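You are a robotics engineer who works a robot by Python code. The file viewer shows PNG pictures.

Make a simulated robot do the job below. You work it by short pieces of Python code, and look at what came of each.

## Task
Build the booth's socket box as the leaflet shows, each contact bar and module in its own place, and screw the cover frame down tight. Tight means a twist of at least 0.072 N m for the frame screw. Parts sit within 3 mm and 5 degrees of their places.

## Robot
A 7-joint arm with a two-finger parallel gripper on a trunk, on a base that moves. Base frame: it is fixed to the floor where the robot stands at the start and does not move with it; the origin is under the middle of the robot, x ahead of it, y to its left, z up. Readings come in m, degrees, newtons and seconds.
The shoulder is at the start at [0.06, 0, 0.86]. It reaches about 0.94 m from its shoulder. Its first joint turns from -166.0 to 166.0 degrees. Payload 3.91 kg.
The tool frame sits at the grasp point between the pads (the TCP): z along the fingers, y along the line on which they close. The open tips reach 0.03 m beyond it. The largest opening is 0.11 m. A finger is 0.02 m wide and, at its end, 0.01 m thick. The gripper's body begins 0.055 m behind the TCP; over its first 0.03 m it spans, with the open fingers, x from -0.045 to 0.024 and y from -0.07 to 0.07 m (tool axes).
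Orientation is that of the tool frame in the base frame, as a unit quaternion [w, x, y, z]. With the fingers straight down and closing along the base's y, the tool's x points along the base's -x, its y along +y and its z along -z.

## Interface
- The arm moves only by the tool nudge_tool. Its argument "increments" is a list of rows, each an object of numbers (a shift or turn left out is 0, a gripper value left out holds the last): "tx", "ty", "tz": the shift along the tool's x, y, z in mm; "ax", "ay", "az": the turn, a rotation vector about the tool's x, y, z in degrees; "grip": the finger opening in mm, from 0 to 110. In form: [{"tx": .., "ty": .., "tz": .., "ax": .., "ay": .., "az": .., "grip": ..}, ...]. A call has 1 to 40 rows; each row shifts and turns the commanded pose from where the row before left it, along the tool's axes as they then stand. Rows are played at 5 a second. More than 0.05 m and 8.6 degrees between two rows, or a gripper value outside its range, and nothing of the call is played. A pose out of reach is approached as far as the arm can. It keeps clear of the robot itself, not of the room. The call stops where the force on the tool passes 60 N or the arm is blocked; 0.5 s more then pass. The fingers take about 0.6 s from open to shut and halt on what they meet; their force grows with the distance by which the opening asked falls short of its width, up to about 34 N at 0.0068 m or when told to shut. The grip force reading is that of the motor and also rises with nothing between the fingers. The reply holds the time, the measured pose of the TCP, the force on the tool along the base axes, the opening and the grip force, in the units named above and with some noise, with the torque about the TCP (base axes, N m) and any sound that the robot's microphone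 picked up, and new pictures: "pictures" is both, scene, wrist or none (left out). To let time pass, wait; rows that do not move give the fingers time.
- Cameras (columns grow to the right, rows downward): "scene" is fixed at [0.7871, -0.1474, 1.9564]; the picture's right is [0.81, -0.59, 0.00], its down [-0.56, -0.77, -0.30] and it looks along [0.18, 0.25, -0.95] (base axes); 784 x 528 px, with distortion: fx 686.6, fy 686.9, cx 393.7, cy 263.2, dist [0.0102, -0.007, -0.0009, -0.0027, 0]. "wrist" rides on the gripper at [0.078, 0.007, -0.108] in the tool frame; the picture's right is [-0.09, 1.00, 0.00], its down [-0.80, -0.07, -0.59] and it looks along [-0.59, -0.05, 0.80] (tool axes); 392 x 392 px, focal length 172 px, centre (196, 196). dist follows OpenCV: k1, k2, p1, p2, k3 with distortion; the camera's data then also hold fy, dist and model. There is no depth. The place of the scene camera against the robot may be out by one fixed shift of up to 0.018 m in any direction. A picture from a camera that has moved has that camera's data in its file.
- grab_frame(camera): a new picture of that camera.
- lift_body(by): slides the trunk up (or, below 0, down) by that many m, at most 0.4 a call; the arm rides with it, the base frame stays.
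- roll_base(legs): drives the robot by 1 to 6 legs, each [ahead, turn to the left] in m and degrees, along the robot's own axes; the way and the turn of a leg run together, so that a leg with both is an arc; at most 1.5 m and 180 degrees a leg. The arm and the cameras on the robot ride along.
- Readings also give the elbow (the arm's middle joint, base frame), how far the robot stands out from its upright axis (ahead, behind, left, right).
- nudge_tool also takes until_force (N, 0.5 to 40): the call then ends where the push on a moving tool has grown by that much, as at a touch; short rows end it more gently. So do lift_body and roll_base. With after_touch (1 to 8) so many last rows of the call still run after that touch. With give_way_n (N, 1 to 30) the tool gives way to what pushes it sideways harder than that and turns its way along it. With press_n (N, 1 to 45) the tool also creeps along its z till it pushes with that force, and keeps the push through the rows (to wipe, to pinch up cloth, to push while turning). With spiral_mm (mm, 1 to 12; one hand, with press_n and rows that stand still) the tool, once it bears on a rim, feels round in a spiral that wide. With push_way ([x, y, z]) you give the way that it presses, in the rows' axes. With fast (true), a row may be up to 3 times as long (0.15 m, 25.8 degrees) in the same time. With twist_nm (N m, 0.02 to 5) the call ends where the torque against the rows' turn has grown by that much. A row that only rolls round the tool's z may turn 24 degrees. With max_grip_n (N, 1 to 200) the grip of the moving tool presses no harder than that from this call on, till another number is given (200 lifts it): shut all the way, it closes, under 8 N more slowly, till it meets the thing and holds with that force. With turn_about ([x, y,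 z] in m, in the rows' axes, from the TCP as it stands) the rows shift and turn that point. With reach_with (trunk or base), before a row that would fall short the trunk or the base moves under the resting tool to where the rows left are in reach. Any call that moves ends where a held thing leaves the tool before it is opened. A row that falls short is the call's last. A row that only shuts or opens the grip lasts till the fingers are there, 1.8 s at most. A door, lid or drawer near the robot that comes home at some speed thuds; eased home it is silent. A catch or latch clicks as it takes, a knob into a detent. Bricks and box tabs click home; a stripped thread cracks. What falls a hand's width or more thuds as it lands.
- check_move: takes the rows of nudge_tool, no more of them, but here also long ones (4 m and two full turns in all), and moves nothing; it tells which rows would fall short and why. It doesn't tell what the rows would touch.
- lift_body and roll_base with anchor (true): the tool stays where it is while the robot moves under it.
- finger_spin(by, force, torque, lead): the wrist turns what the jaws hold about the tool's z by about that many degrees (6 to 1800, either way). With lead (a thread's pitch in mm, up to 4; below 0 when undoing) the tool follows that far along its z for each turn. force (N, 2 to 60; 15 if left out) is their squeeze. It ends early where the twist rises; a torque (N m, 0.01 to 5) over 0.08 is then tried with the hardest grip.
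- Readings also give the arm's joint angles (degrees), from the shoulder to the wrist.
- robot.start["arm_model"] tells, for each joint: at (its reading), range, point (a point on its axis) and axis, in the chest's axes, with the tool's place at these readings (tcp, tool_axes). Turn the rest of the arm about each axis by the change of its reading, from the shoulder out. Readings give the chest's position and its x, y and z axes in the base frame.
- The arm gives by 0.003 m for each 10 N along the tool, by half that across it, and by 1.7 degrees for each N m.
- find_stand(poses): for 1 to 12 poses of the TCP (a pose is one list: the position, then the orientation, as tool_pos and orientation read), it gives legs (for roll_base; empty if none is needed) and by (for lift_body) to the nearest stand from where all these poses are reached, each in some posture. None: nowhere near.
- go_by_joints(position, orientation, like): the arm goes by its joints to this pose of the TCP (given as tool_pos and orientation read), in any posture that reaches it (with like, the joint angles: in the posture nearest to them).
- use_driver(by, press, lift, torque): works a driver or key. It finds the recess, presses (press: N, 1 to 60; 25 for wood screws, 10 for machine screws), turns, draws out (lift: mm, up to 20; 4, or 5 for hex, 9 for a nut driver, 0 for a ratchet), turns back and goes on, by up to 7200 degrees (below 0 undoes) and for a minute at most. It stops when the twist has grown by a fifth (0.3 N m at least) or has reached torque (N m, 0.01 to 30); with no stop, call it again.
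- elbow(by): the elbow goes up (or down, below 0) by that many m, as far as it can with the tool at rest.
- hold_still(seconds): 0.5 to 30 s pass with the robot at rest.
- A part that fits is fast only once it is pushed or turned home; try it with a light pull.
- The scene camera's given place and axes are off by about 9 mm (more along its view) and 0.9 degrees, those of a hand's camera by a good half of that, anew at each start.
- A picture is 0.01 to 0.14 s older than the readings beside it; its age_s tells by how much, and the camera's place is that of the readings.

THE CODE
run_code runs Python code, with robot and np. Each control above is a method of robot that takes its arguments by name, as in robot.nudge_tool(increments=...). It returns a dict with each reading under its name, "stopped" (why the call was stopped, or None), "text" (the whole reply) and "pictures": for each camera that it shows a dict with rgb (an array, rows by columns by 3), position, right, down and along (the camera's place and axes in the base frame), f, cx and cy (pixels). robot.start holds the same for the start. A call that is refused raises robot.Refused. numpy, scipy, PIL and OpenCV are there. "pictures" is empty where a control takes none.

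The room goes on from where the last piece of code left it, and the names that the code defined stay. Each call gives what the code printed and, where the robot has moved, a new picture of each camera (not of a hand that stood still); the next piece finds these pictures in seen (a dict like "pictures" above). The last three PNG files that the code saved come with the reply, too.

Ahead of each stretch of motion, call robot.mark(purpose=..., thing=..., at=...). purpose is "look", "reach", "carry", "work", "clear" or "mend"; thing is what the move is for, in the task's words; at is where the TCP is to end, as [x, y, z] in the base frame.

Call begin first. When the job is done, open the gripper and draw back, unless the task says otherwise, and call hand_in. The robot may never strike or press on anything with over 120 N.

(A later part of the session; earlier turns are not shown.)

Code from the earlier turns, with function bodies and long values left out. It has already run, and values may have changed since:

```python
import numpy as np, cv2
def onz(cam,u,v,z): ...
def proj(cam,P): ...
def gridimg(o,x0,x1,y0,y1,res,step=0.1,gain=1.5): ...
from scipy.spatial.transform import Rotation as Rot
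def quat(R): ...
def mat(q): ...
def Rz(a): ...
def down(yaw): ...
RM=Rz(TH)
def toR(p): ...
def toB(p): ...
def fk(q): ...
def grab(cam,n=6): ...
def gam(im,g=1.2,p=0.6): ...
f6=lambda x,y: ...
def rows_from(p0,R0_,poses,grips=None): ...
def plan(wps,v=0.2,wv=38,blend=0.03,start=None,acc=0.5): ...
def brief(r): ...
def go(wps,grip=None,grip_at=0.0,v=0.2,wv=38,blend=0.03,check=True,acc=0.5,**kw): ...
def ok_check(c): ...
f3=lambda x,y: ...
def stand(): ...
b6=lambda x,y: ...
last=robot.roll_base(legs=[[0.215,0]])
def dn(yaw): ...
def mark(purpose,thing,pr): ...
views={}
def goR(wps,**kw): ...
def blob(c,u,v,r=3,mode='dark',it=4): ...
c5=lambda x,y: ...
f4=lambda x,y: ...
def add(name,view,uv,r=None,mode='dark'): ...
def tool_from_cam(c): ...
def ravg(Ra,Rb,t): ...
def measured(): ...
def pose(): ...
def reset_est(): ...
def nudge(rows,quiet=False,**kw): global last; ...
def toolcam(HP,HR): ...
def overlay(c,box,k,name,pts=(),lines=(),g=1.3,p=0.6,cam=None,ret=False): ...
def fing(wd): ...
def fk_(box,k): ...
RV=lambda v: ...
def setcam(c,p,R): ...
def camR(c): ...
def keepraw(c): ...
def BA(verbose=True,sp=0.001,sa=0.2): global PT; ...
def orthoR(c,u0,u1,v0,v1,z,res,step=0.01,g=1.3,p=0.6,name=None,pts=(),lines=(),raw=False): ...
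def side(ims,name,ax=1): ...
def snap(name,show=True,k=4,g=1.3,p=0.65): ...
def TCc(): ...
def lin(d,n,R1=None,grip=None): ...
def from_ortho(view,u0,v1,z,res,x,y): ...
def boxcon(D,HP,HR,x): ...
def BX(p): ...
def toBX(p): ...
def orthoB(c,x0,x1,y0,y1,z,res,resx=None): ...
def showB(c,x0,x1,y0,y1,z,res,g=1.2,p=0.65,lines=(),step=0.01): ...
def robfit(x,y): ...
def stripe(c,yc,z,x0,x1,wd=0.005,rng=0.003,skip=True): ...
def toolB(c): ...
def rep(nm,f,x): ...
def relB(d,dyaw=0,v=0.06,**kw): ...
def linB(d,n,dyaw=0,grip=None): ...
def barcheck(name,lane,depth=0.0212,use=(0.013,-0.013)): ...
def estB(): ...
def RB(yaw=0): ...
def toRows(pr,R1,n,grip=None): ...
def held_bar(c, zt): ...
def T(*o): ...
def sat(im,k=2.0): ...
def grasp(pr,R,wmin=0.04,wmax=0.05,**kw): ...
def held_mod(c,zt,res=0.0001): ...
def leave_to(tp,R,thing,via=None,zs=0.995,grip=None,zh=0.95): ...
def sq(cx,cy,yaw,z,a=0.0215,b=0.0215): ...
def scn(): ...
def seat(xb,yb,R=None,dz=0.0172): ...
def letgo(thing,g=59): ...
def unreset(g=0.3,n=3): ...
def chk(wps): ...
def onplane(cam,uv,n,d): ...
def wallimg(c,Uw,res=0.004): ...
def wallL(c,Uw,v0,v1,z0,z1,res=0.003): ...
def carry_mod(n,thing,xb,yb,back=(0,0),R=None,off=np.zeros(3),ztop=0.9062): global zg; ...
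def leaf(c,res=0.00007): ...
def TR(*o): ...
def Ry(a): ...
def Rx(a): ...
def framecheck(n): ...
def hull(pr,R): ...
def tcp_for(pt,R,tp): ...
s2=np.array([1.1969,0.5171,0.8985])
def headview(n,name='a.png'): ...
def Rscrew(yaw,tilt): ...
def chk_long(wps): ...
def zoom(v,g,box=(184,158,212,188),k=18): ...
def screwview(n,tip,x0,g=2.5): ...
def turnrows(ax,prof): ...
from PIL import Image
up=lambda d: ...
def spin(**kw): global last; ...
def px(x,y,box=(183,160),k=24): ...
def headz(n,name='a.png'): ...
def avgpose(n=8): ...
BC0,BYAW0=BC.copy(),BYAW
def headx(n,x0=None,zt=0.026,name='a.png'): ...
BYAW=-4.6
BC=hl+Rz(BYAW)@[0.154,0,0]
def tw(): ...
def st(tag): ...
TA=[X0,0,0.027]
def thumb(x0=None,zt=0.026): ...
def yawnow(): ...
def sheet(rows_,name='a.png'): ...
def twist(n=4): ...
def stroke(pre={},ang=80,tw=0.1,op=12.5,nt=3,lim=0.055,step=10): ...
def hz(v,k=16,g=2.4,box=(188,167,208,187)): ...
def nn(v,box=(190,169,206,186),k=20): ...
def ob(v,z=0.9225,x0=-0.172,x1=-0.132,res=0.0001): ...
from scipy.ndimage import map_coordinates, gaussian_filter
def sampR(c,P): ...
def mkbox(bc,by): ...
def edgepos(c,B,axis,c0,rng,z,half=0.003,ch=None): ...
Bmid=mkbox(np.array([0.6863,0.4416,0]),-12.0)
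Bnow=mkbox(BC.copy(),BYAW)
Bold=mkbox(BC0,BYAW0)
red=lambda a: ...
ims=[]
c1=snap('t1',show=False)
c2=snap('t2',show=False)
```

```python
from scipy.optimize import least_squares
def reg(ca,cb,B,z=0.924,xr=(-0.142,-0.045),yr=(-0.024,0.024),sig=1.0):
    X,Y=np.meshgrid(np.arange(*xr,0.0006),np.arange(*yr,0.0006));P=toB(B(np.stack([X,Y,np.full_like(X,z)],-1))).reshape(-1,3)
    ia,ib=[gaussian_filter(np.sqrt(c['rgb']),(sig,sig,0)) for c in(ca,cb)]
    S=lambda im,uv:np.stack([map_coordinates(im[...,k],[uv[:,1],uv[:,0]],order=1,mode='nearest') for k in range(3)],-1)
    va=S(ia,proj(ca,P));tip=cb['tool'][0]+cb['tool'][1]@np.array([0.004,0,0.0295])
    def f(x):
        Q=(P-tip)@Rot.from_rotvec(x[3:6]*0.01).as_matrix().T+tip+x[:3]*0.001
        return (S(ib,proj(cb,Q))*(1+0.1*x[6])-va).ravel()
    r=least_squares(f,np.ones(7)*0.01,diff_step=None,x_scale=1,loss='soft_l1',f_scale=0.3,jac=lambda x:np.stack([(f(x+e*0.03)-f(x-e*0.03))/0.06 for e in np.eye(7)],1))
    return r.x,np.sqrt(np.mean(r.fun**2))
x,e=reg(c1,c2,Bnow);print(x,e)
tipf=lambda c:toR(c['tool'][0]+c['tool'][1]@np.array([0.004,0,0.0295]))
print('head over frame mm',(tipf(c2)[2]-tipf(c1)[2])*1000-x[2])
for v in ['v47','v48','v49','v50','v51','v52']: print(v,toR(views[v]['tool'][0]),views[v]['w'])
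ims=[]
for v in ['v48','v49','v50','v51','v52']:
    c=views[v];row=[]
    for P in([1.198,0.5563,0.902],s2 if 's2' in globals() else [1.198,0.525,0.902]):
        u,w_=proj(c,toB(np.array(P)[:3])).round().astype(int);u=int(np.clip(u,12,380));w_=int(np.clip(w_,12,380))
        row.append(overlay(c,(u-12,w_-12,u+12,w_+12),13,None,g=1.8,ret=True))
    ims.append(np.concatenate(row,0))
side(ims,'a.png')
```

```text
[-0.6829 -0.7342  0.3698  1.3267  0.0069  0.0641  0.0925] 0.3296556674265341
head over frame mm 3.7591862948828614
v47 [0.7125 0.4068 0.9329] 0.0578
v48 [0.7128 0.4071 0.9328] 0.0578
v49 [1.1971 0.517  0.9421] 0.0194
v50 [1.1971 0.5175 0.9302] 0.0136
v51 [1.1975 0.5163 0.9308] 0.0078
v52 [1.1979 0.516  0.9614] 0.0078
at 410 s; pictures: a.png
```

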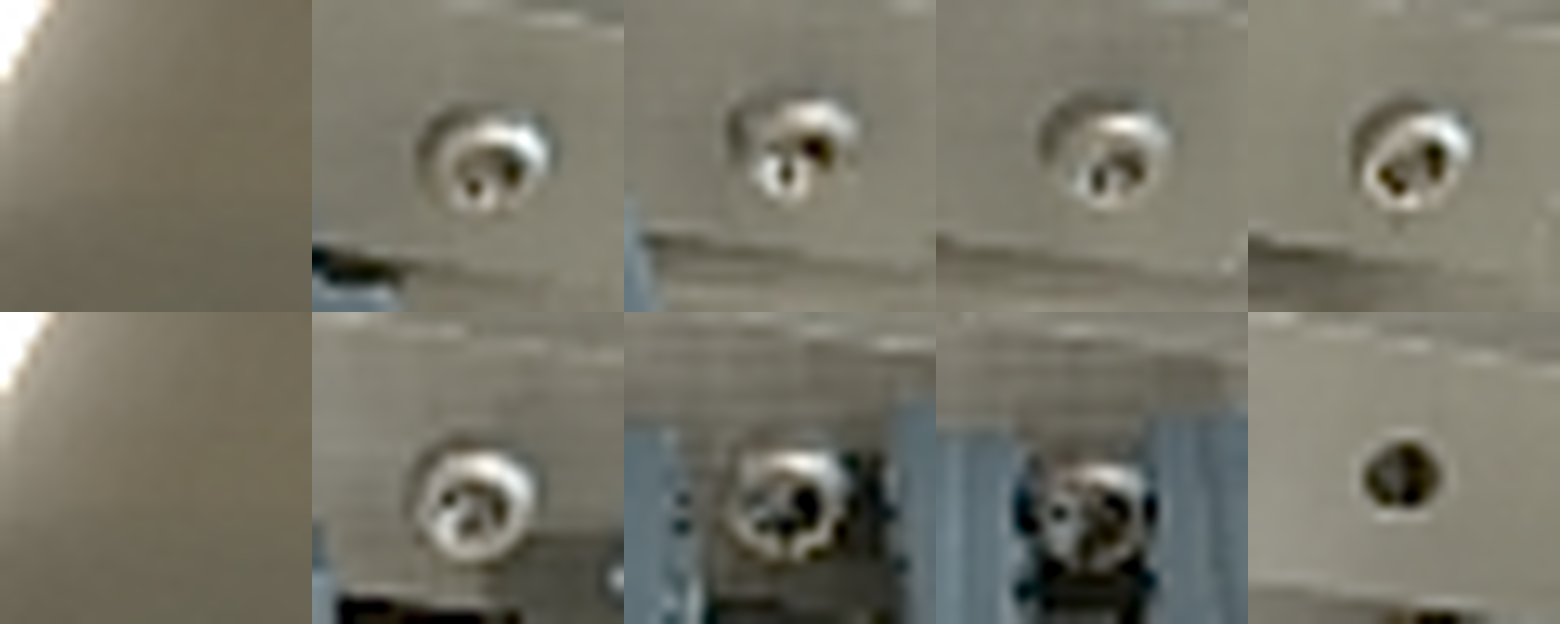

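```python
print(RM.T@views['v50']['tool'][1],views['v50']['q'],hull(toR(views['v50']['tool'][0]),views['v50']['tool'][1]))
S1=np.array([1.198,0.5563,0.903])
for v,off in(('v49',(485-312,168)),('v50',(797-624,158)),('v51',(1110-936,162)),('v52',(1412-1248,165))):
    c=views[v];u,w_=proj(c,toB([1.198,0.5563,0.902])).round().astype(int)
    print(v,toR(onz(c,u-12+off[0]/13-.5,w_-12+off[1]/13-.5,0.903)))
reset_est()
for yaw,tilt in((25,13),(25,10),(30,10),(35,10),(30,8),(20,10),(35,8)):
    R1=Rscrew(yaw,tilt);t1=tcp_for(S1,R1,[0.0045,0,0.027])
    print(yaw,tilt,t1,hull(t1,R1),chk_long([([0.6,0.43,1.01],dn(179)),([0.85,0.46,1.02],dn(140)),([1.1,0.53,1.0],Rscrew(50,tilt)),(t1+[0,0,0.02],R1),(t1-[0,0,0.003],R1)]))
```

```text
[[-0.9594 -0.2593  0.1109]
 [-0.2577  0.9658  0.0286]
 [-0.1145 -0.0011 -0.9934]] [-41.2, 76.8, -2.1, 31.9, -0.9, 65.4, 26.1] Umax 1.2482 wristdist 0.7234
v49 [1.1977 0.5565 0.903 ]
v50 [1.1972 0.5564 0.903 ]
v51 [1.1971 0.5562 0.903 ]
v52 [1.198  0.5562 0.903 ]
25 13 [1.1965 0.5556 0.9303] Umax 1.2478 wristdist 0.7253 every row is in reach
25 10 [1.1978 0.5562 0.9304] Umax 1.2521 wristdist 0.7366 would fall short: row 5 (row 5: the arm is stretched; short by 0.012 m and 0.0 degrees; no clear posture reaches the last pose from here; it does with the base 0.1 m ahead and 0.0 to the left; it does with the tool turned by [23.0, -18.0, 4.0] degrees about the base axes; with reach_with the robot looks for a place from which the rows are in reach)
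30 10 [1.1978 0.5562 0.9304] Umax 1.2549 wristdist 0.7358 would fall short: row 5 (row 5: the arm is stretched; short by 0.012 m and 0.0 degrees; the last pose is in reach with the trunk moved by -0.05 m; with reach_with the robot looks for a place from which the rows are in reach)
35 10 [1.1978 0.5562 0.9304] Umax 1.2572 wristdist 0.7352 every row is in reach
30 8 [1.1986 0.5566 0.9304] Umax 1.2576 wristdist 0.7436 would fall short: row 4, 5 (row 4: the arm is stretched; short by 0.01 m and 2.0 degrees; no clear posture reaches the last pose from here; it does with the base 0.1 m ahead and 0.0 to the left; it does with the tool turned by [25.0, -16.0, 3.0] degrees about the base axes; with reach_with the robot looks for a place from which the rows are in reach)
20 10 [1.1978 0.5562 0.9304] Umax 1.2489 wristdist 0.7377 would fall short: row 4, 5 (row 4: the arm is stretched; short by 0.005 m and 1.0 degrees; no clear posture reaches the last pose from here; it does with the base 0.1 m ahead and 0.0 to the left; it does with the tool turned by [22.0, -20.0, 4.0] degrees about the base axes; with reach_with the robot looks for a place from which the rows are in reach)
35 8 [1.1986 0.5567 0.9304] Umax 1.2598 wristdist 0.7431 would fall short: row 4, 5 (row 4: the arm is stretched; short by 0.01 m and 1.0 degrees; no clear posture reaches the last pose from here; it does with the base 0.1 m ahead and 0.0 to the left; it does with the tool turned by [26.0, -14.0, 3.0] degrees about the base axes; with reach_with the robot looks for a place from which the rows are in reach)
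at 410 s; pictures: scene, wrist
```

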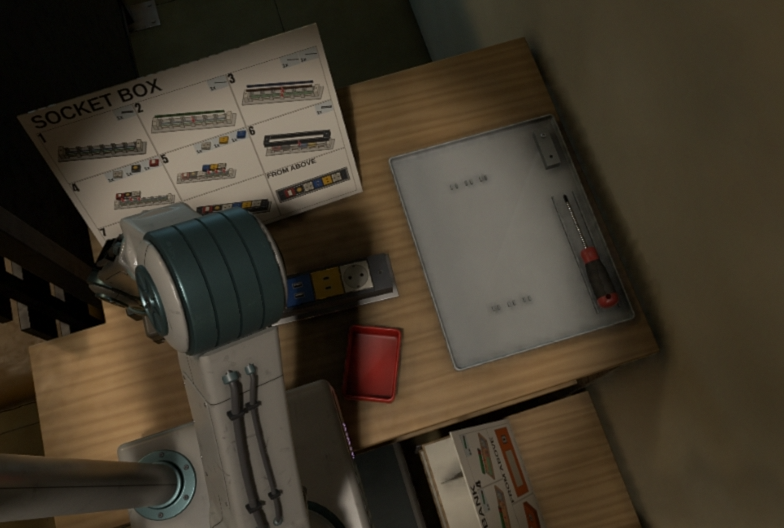

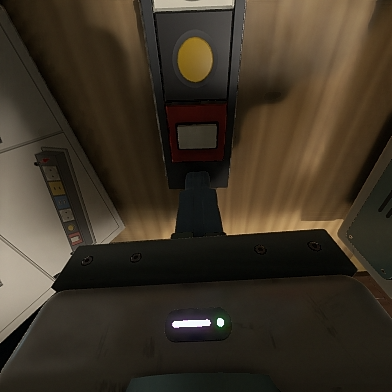

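```python
S1=np.array([1.1975,0.5563,0.903]);R2=Rscrew(25,13.5);t2=tcp_for(S1,R2,[0.005,0,0.0275]);print(hull(t2,R2))
mark('reach','second frame screw',t2)
p_=toR(pose()[0])
goR([([p_[0]+0.005,p_[1],1.0],dn(179)),([0.8,0.45,1.015],dn(140)),([1.09,0.525,1.0],Rscrew(55,11)),(t2+[-0.005,-0.002,0.045],R2),(t2+[0,0,0.011],R2)],v=0.22,wv=40,blend=0.04,grip=16,grip_at=0.3,acc=0.3)
c=snap('w1',show=False);c['rgb']=grab('wrist',12)['rgb'];pp,R=c['tool'];print(toR(pp))
overlay(c,(170,135,230,200),16,'a.png',pts=[toB(S1+0.004*np.array([np.cos(a),np.sin(a),0])) for a in np.arange(0,6.28,1.5708)]+[toB(S1)],g=1.6)
```

```text
Umax 1.2469 wristdist 0.7234
t 415.4 room [1.1958 0.559  0.9433] yawR 25.52 z [ 0.2092  0.1027 -0.9725] F [ 0.  -0.1 -0.2] T [-0.003  0.01   0.05 ] w 0.0161 gf 0.0 q [-42.1, 76.8, 5.4, 30.7, -10.6, 59.9, 21.6]  
  >> joints allow a turn about the tool's z of : [160.0, -200.0]
  >> stops so far : 1
   est [1.1962 0.559  0.9429] innov mm [0.1 3.3 1. ] deg [0.06 0.1  0.47] chest z 1.1608
[1.1962 0.559  0.9429]
at 415 s; pictures: scene, wrist, a.png
```

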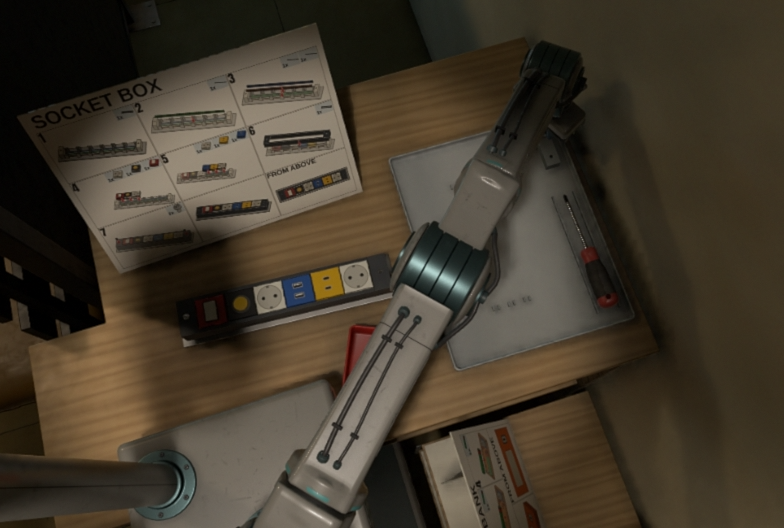

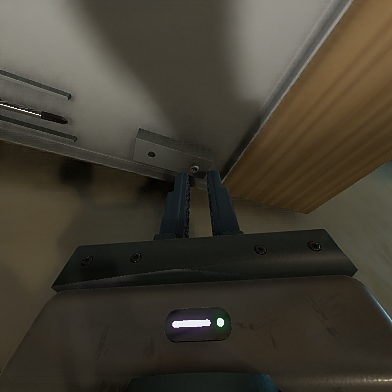

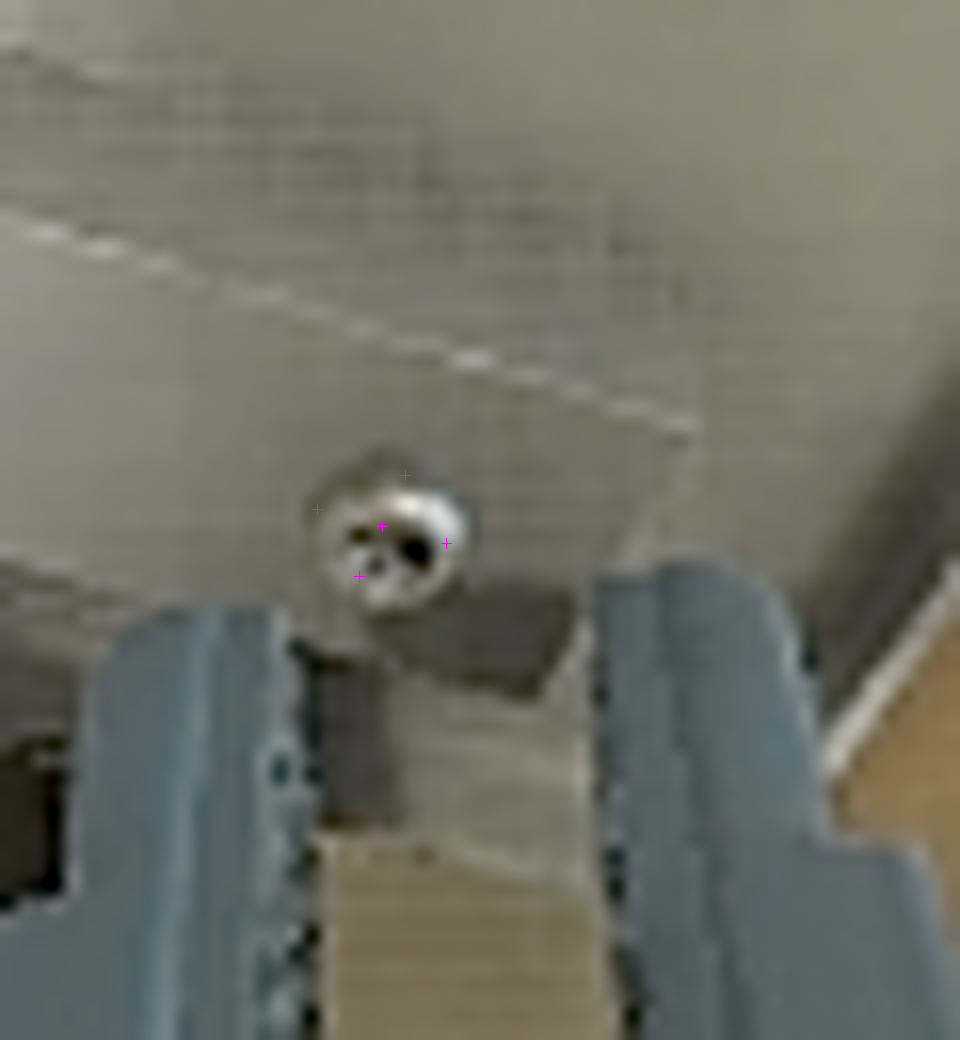

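```python
S1=toR(onz(c,170+388/16-.5,135+550/16-.5,0.9035));print(S1)
t2=tcp_for(S1,R2,[0.0048,0,0.0272]);print(t2,hull(t2,R2))
rows=toRows(t2+[0,0,0.004],R2,3)
d=R2.T@np.array([0,0,-0.7]);rows+=[dict(tx=float(d[0]),ty=float(d[1]),tz=float(d[2]))]*10
nudge(rows,until_force=2.0)
c=headx('w2',x0=0.0048,zt=0.0272)
```

```text
[1.1986 0.5571 0.9035]
[1.1971 0.5563 0.9311] Umax 1.2480 wristdist 0.7246
t 418.1 room [1.1969 0.5556 0.9311] yawR 24.83 z [ 0.2088  0.0989 -0.9729] F [-0.1 -1.   1.5] T [-0.069  0.02   0.04 ] w 0.0162 gf 0.0 q [-41.9, 77.4, 5.2, 31.3, -10.6, 58.8, 22.0] STOP stopped in row 11: the force on the tool changed by as much as was asked; the commanded pose now lies on the row's line, as far along as the tool got
  >> joints allow a turn about the tool's z of : [160.0, -200.0]
  >> stops so far : 1
  >> stopped in row 11 : the force on the tool changed by as much as was asked; the commanded pose now lies on the row's line, as far along as the tool got
   est [1.1969 0.5551 0.9312] innov mm [-0.2 -1.2  3.2] deg [-0.01  0.17 -0.15] chest z 1.1607
w2 [1.1969 0.5551 0.9312]
at 418 s; pictures: scene, wrist, a.png
```

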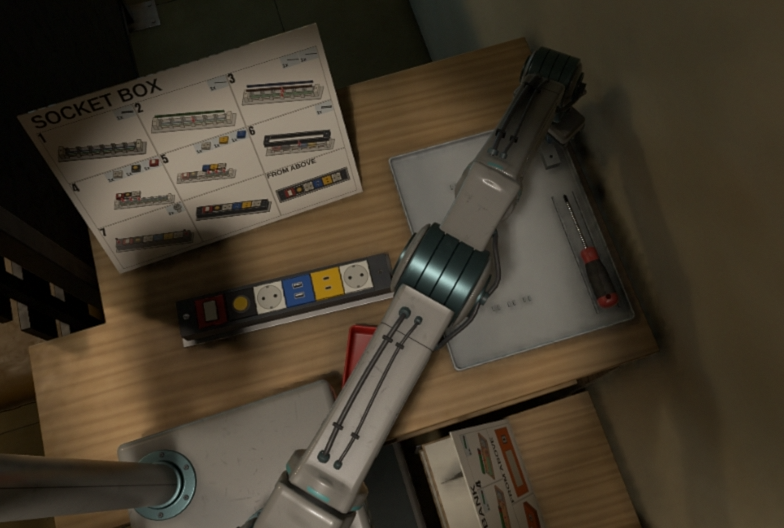

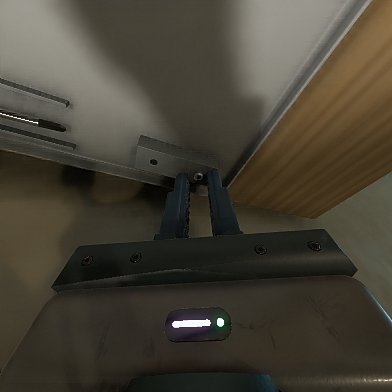

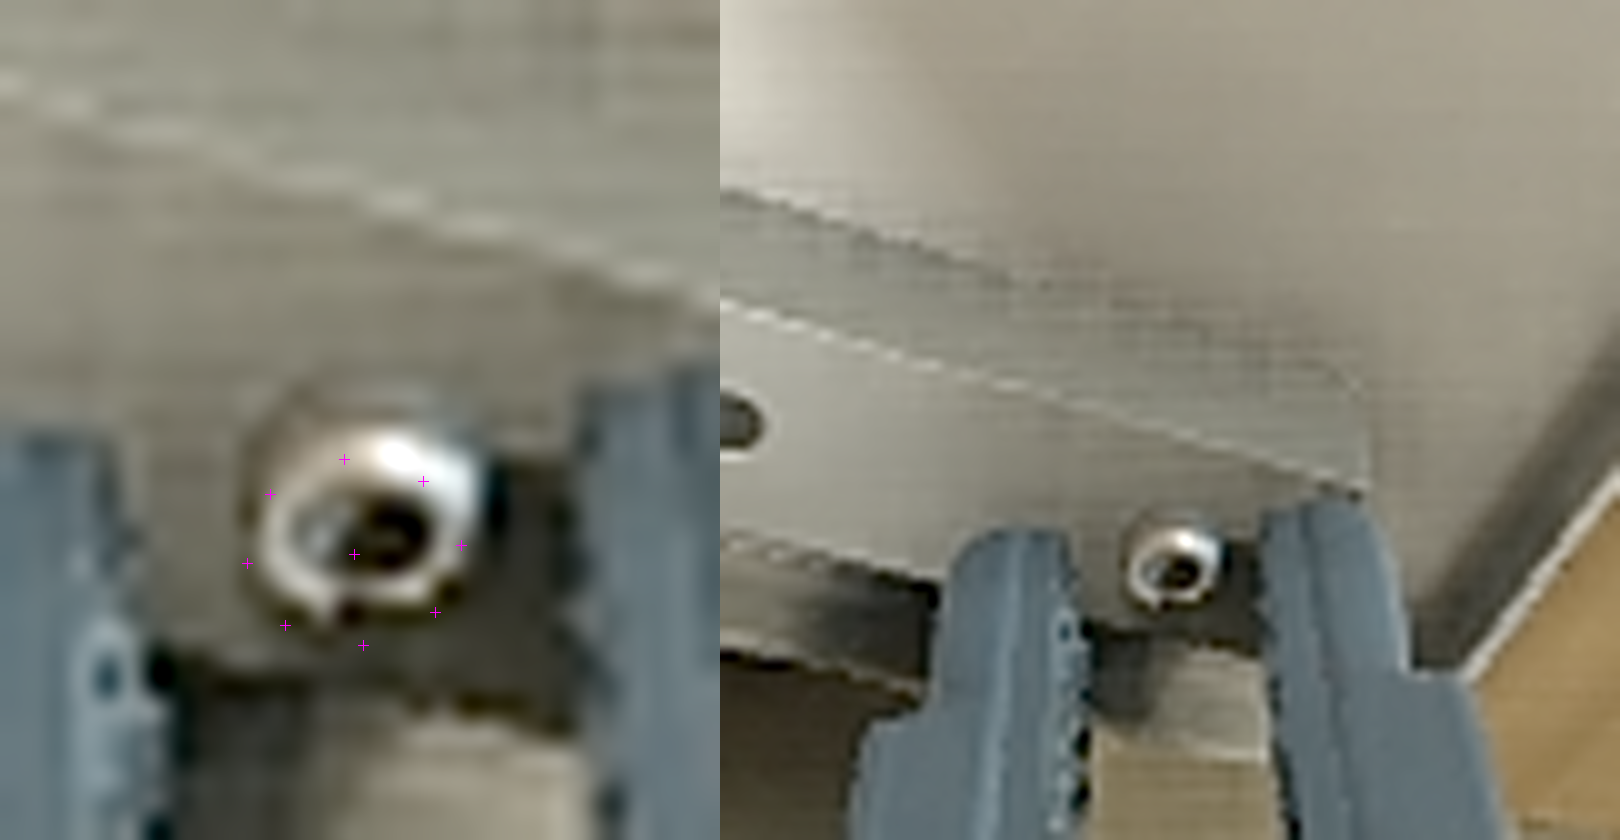

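```python
nudge([dict(ty=0.5,tz=-0.2,grip=0)]+[{}]*5,max_grip_n=14)
c=headx('w3',x0=0.0058,zt=0.0272)
```

```text
t 419.8 room [1.1971 0.5578 0.9319] yawR 24.70 z [ 0.2115  0.0976 -0.9725] F [-0.  -0.6  0.7] T [-0.025  0.013  0.01 ] w 0.0074 gf 25.3 q [-42.0, 77.7, 5.1, 30.6, -10.6, 59.3, 22.3]  
  >> mean force : [0.15, -0.15, 0.95]
  >> joints allow a turn about the tool's z of : [160.0, -200.0]
  >> stops so far : 1
   est [1.197  0.5562 0.9317] innov mm [0.7 1.4 0.6] deg [-0.03 -0.11 -0.15] chest z 1.1608
w3 [1.1973 0.5569 0.932 ]
at 420 s; pictures: scene, wrist, a.png
```

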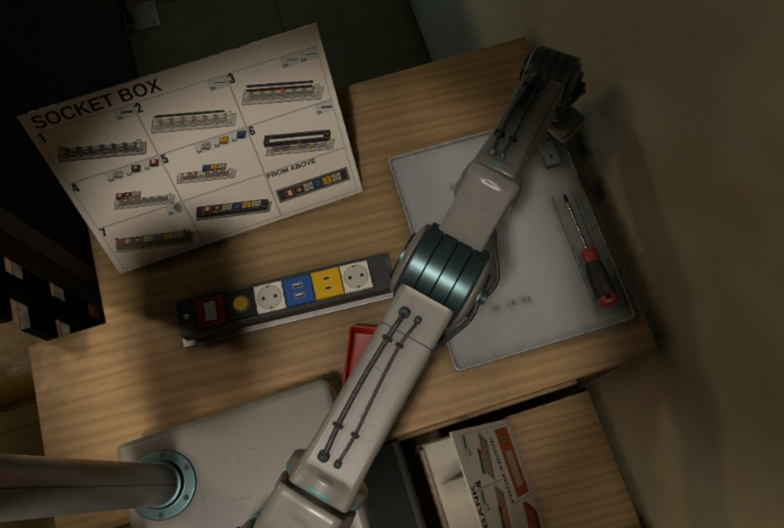

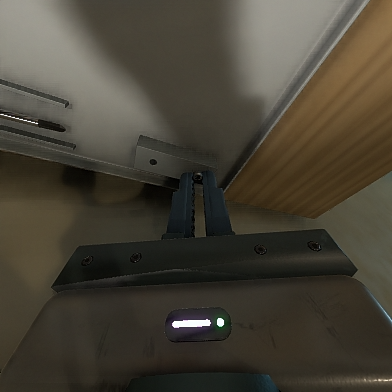

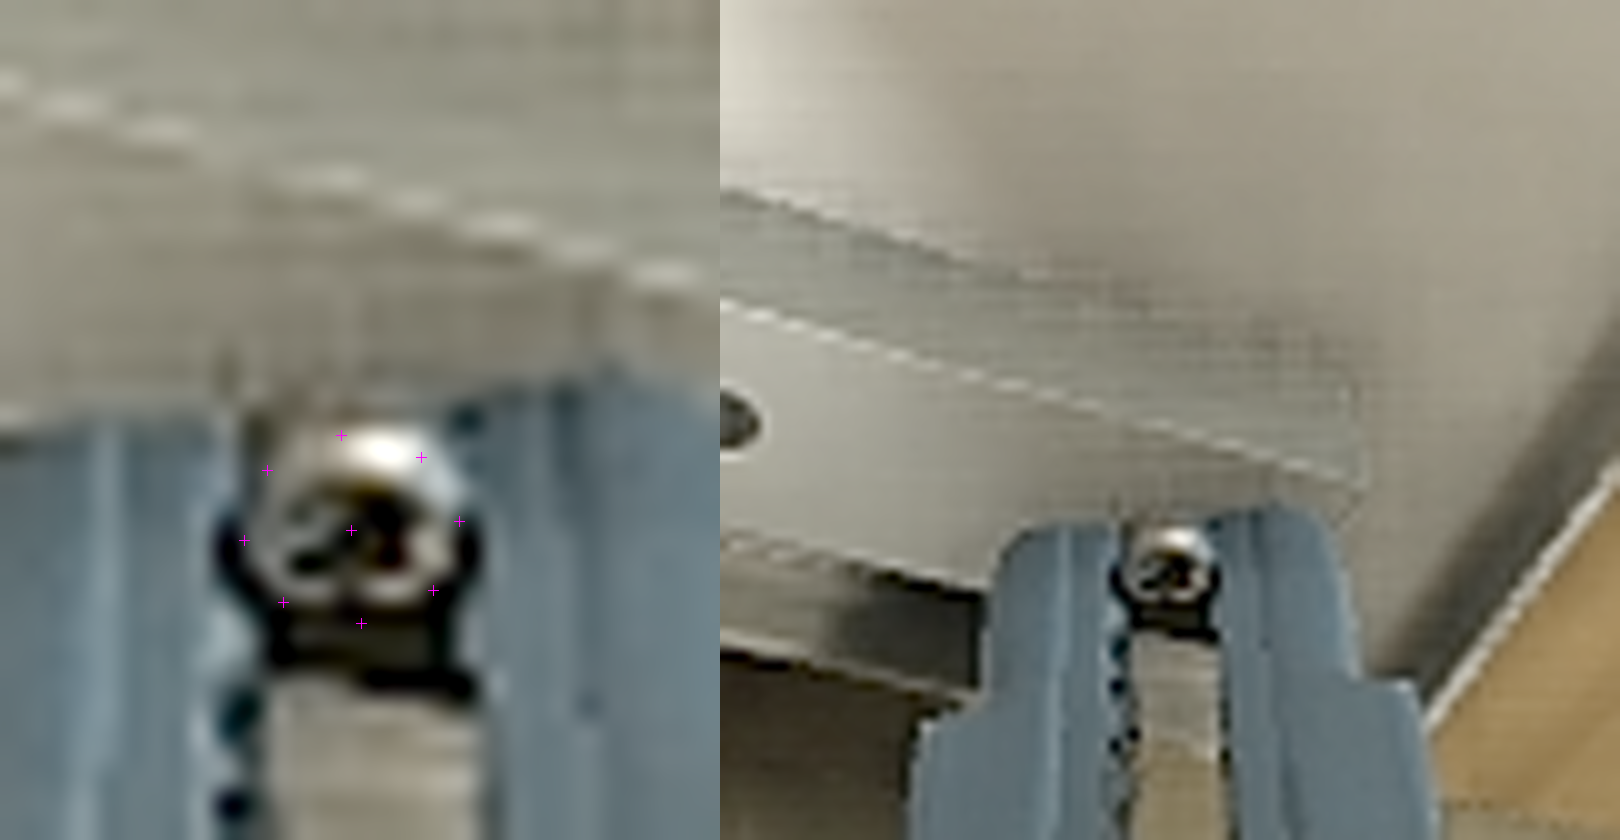

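```python
Rg=ravg(views['w3']['tool'][1],views['w2']['tool'][1],0.5)
ax3=Rg.T@np.array([0,0,-1.0]);head3=np.array([0.0058,0.0,0.0272]);tip3=head3+ax3*0.011;print(ax3,tip3,np.degrees(np.arcsin(ax3[0])))
TILT=float(np.degrees(np.arcsin(ax3[0])))
HR=BX([0.153,0,0.9225]);print(HR)
R3=Rscrew(85,TILT);t3=tcp_for(HR+[0,0,0.014],R3,tip3)
mark('carry','second frame screw',t3-[0,0,0.017])
p_,R_=pose();p_=toR(p_)
d=R_.T@np.array([0,0,1.0])
nudge([dict(tx=float(d[0]*k),ty=float(d[1]*k),tz=float(d[2]*k)) for k in(1.5,3,4,5,6)],quiet=True);st('lift');a=thumb(0.0058,0.0272)
if last['gripper_width']>0.006 and not last['stopped']:
    goR([(p_+[-0.015,-0.006,0.055],R_),(t3+[0.02,0.008,0.03],R3),(t3,R3)],v=0.18,wv=36,blend=0.03,acc=0.25)
c=snap('w4',show=False);c['rgb']=grab('wrist',16)['rgb'];pp,R=c['tool'];print('tip',toBX(toR(pp+R@tip3)))
sheet([[a,thumb(0.0058,0.0272)]],'b.png')
Image.fromarray(showB(c,0.11,0.185,-0.04,0.04,0.9225,0.0001,g=2.2,step=0.005)).save('a.png')
```

```text
[ 0.2315 -0.0003  0.9728] [ 0.0083 -0.      0.0379] 13.386346858436514
[0.8597 0.4056 0.9225]
lift t 421.2 p [1.1946 0.5559 0.9512] yaw 24.7 F [0.4 0.3 0.6] T [-0.02 -0.01 -0.05] w 0.0074 gf 25.2 q3 5.1  []
t 424.6 room [0.858  0.4047 0.9717] yawR 84.87 z [ 0.0256  0.2361 -0.9714] F [-0.4 -0.1 -0.7] T [-0.006  0.019  0.   ] w 0.0074 gf 25.1 q [-34.8, 30.2, 22.9, 128.0, -21.1, 12.6, -11.0]  
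  >> joints allow a turn about the tool's z of : [270.0, -210.0]
  >> stops so far : 1
   est [0.8584 0.4049 0.972 ] innov mm [-1.2 -0.  -3.3] deg [ 0.28 -0.3  -0.18] chest z 1.1608
tip [0.152  0.0001 0.9332]
at 425 s; pictures: scene, wrist, b.png, a.png
```

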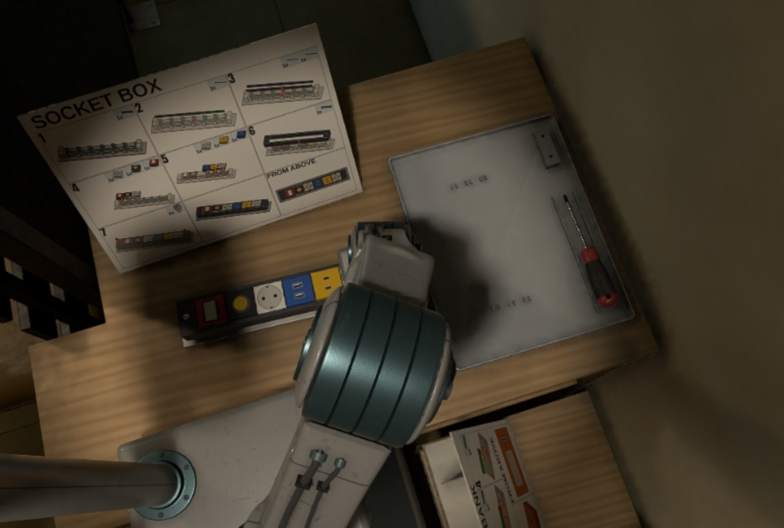

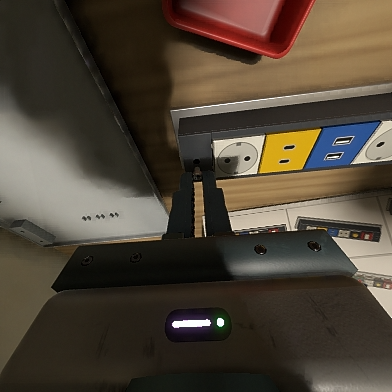

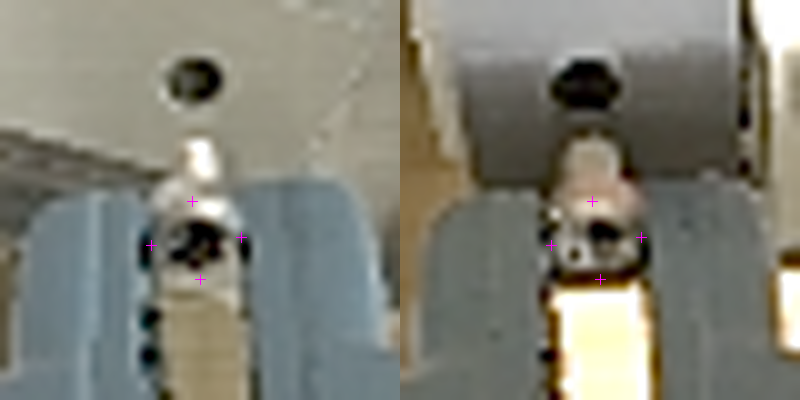

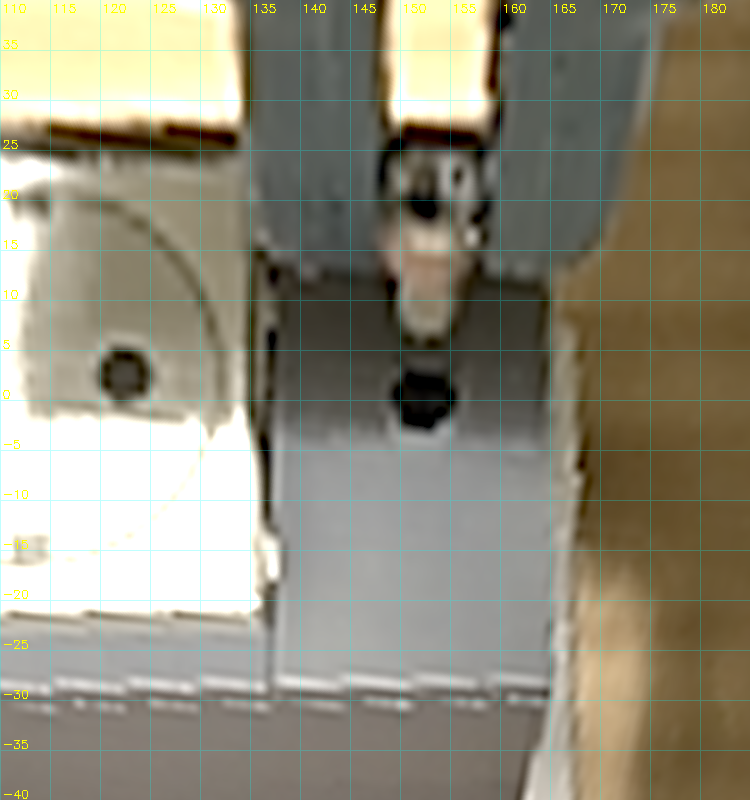

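```python
nudge(lin([0.0002,0.0001,-0.0088],3),quiet=True);st('down')
c=snap('w5',show=False);c['rgb']=grab('wrist',16)['rgb'];pp,R=c['tool'];print('tip',toBX(toR(pp+R@tip3)))
Image.fromarray(showB(c,0.11,0.185,-0.04,0.04,0.9225,0.0001,g=2.6,step=0.005)).save('a.png')
```

```text
down t 425.7 p [0.8595 0.4057 0.964 ] yaw 84.9 F [-0.3 -0.3 -0.3] T [0.   0.03 0.02] w 0.0074 gf 24.5 q3 21.6  []
tip [0.1525 0.0008 0.9257]
at 426 s; pictures: scene, wrist, a.png
```

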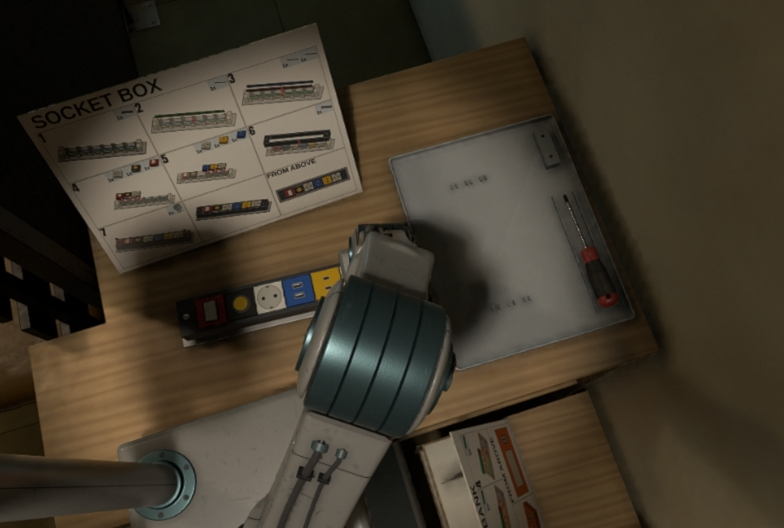

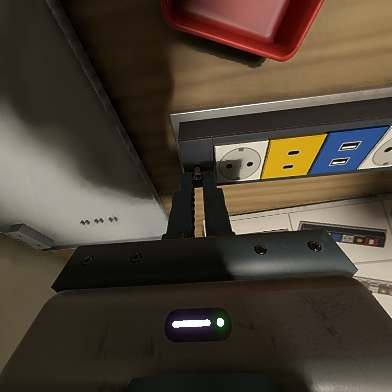

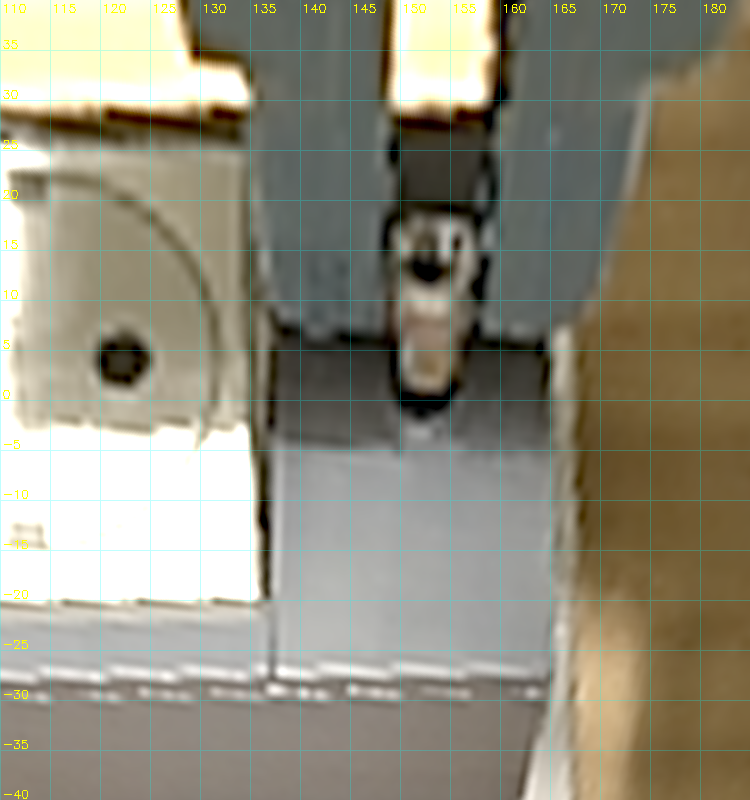

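```python
nudge(lin([-0.0001,0,-0.009],15),quiet=True,until_force=1.8);st('touch');reset_est()
c=snap('w6',show=False);c['rgb']=grab('wrist',16)['rgb'];pp,R=c['tool'];print('tip',toBX(toR(pp+R@tip3)))
Image.fromarray(showB(c,0.11,0.185,-0.04,0.04,0.9225,0.0001,g=2.6,step=0.005)).save('a.png')
```

```text
touch t 428.5 p [0.8601 0.4049 0.958 ] yaw 84.9 F [-1.3 -0.2  0.4] T [-0.05  0.03 -0.01] w 0.0074 gf 24.7 q3 20.6 stopped in row 12: the force on the tool changed by as much as was asked; the commanded pose now lies on the row's line, as far along as the tool got []
tip [ 0.1536 -0.0001  0.9193]
at 429 s; pictures: scene, wrist, a.png
```

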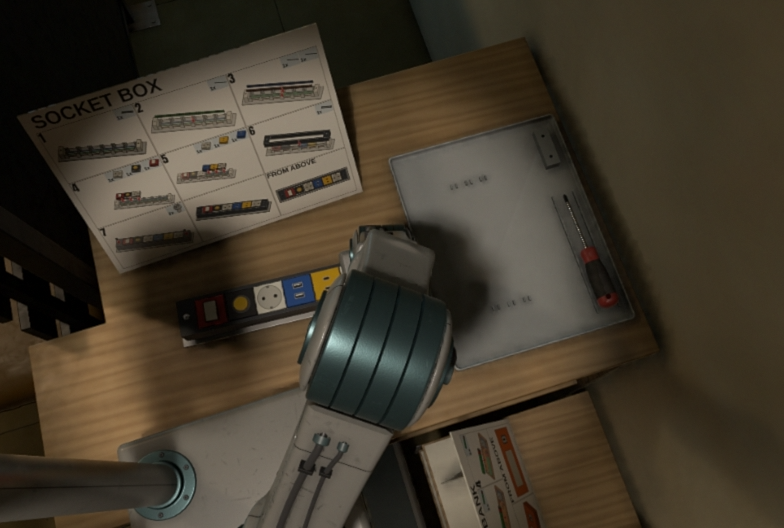

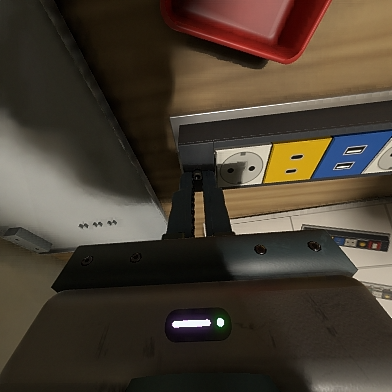

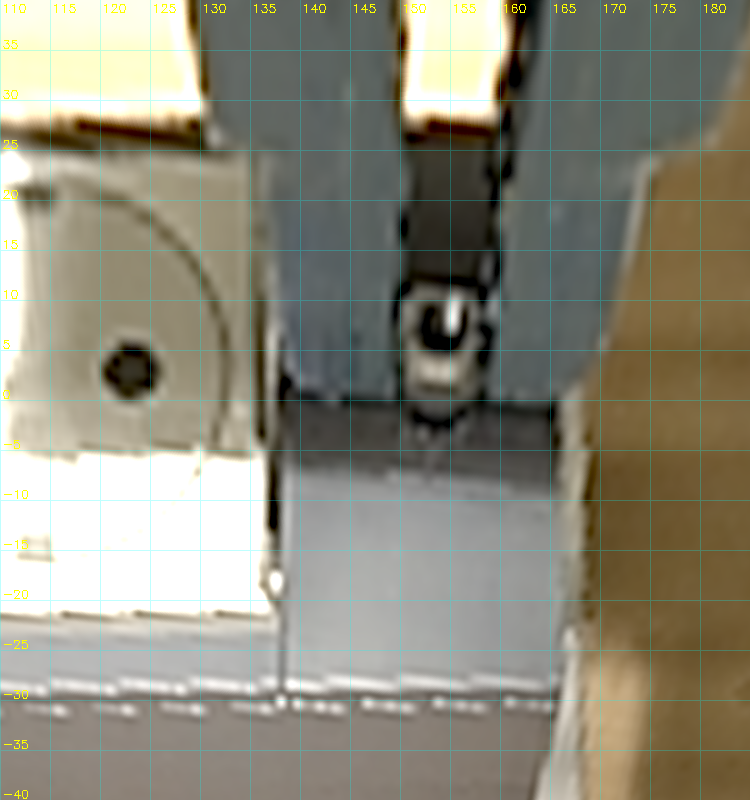

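```python
mark('work','second frame screw',toR(pose()[0]))
rows=turnrows(ax3,[0,3,6]+[8]*16+[6,3])
print(robot.check_move(increments=rows)['text'])
nudge(rows,quiet=True,press_n=2.5,push_way=[float(a) for a in ax3],turn_about=[float(a) for a in tip3]);st('turn');a=thumb(0.0058,0.0272)
pp,R=pose();print('tip',toBX(toR(pp+R@tip3)))
if not last['stopped']:
    up3=lambda d:dict(tx=float(-ax3[0]*d),tz=float(-ax3[2]*d))
    nudge([up3(0.6)]*3+[{}]*3,quiet=True);st('pull');reset_est()
pp,R=pose();print('tip',toBX(toR(pp+R@tip3)),last['joint angles'])
sheet([[a,thumb(0.0058,0.0272)]],'b.png')
```

```text
every row is in reach
turn t 433.2 p [0.8591 0.4069 0.9586] yaw 298.8 F [-0.2 -2.   1.8] T [-0.02  0.04  0.  ] w 0.0073 gf 24.8 q3 -43.1  []
tip [0.153  0.0007 0.9187]
pull t 434.4 p [0.8591 0.4069 0.9586] yaw 299.0 F [-0.9 -2.8 -1.9] T [-0.04  0.02 -0.01] w 0.0073 gf 25.1 q3 -43.1  []
tip [ 0.1524 -0.0002  0.9195] [-96.7, 45.3, -43.1, 114.5, 27.7, 40.5, 99.4]
at 434 s; pictures: scene, wrist, b.png
```

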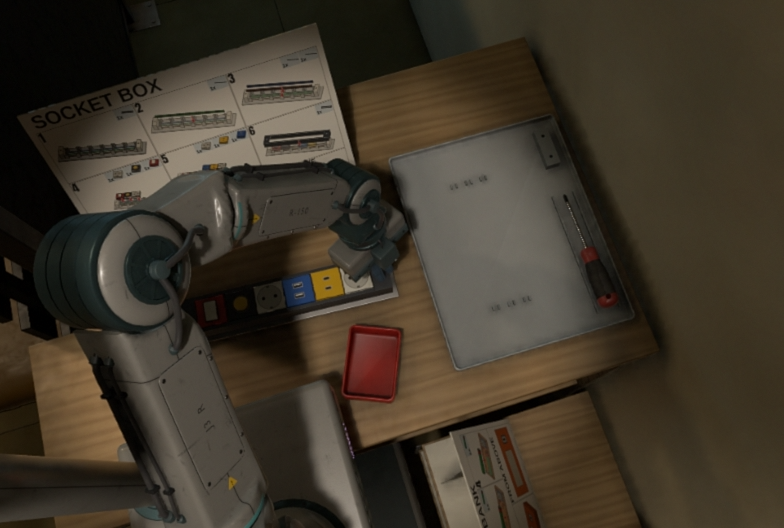

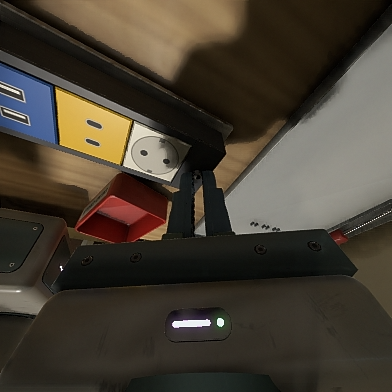

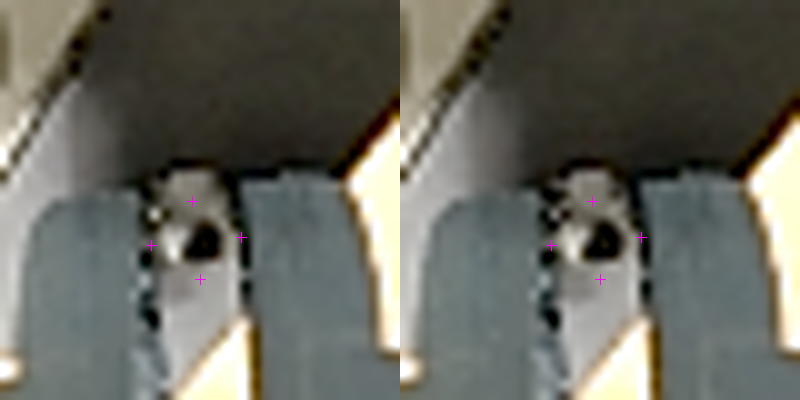

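```python
pp,R=pose();SR=(toR(pp+R@head3)+BX([0.1528,0.0002,0.93]))/2;print(SR)
tgt=[SR[0],SR[1],0.9562]
mark('work','second frame screw',tgt)
nudge([dict(up3(-0.8),grip=15),{}],quiet=True,max_grip_n=200);reset_est();st('open')
wps=[]
for f in (0.25,0.5,0.75):
    k=max(0,1-f*2);R1=Rscrew(-61+(150+61)*f,TILT*k)
    wps.append((tcp_for([SR[0],SR[1],0.930],R1,[0.0058*k,0,0.0272]),R1))
wps.append((tgt,dn(150)))
goR(wps,v=0.1,wv=41,quiet=True);st('back');print(toR(pose()[0]),last['joint angles'])
c=headx('w7',x0=0.0,zt=0.026)
```

```text
[0.8593 0.4056 0.9302]
open t 435.2 p [0.8595 0.407  0.9574] yaw 299.0 F [ 0.5 -0.8  0.6] T [-0.02 -0.03 -0.03] w 0.0145 gf 0.2 q3 -43.0  []
back t 441.0 p [0.8574 0.4064 0.9567] yaw 149.9 F [ 0.3 -1.2  0.3] T [-0.02  0.05 -0.01] w 0.0145 gf 0.1 q3 22.4  []
[0.8584 0.4056 0.9564] [-39.3, 35.5, 22.4, 119.9, -27.4, 29.4, -67.8]
w7 [0.8575 0.4056 0.9566]
at 441 s; pictures: scene, wrist, a.png
```

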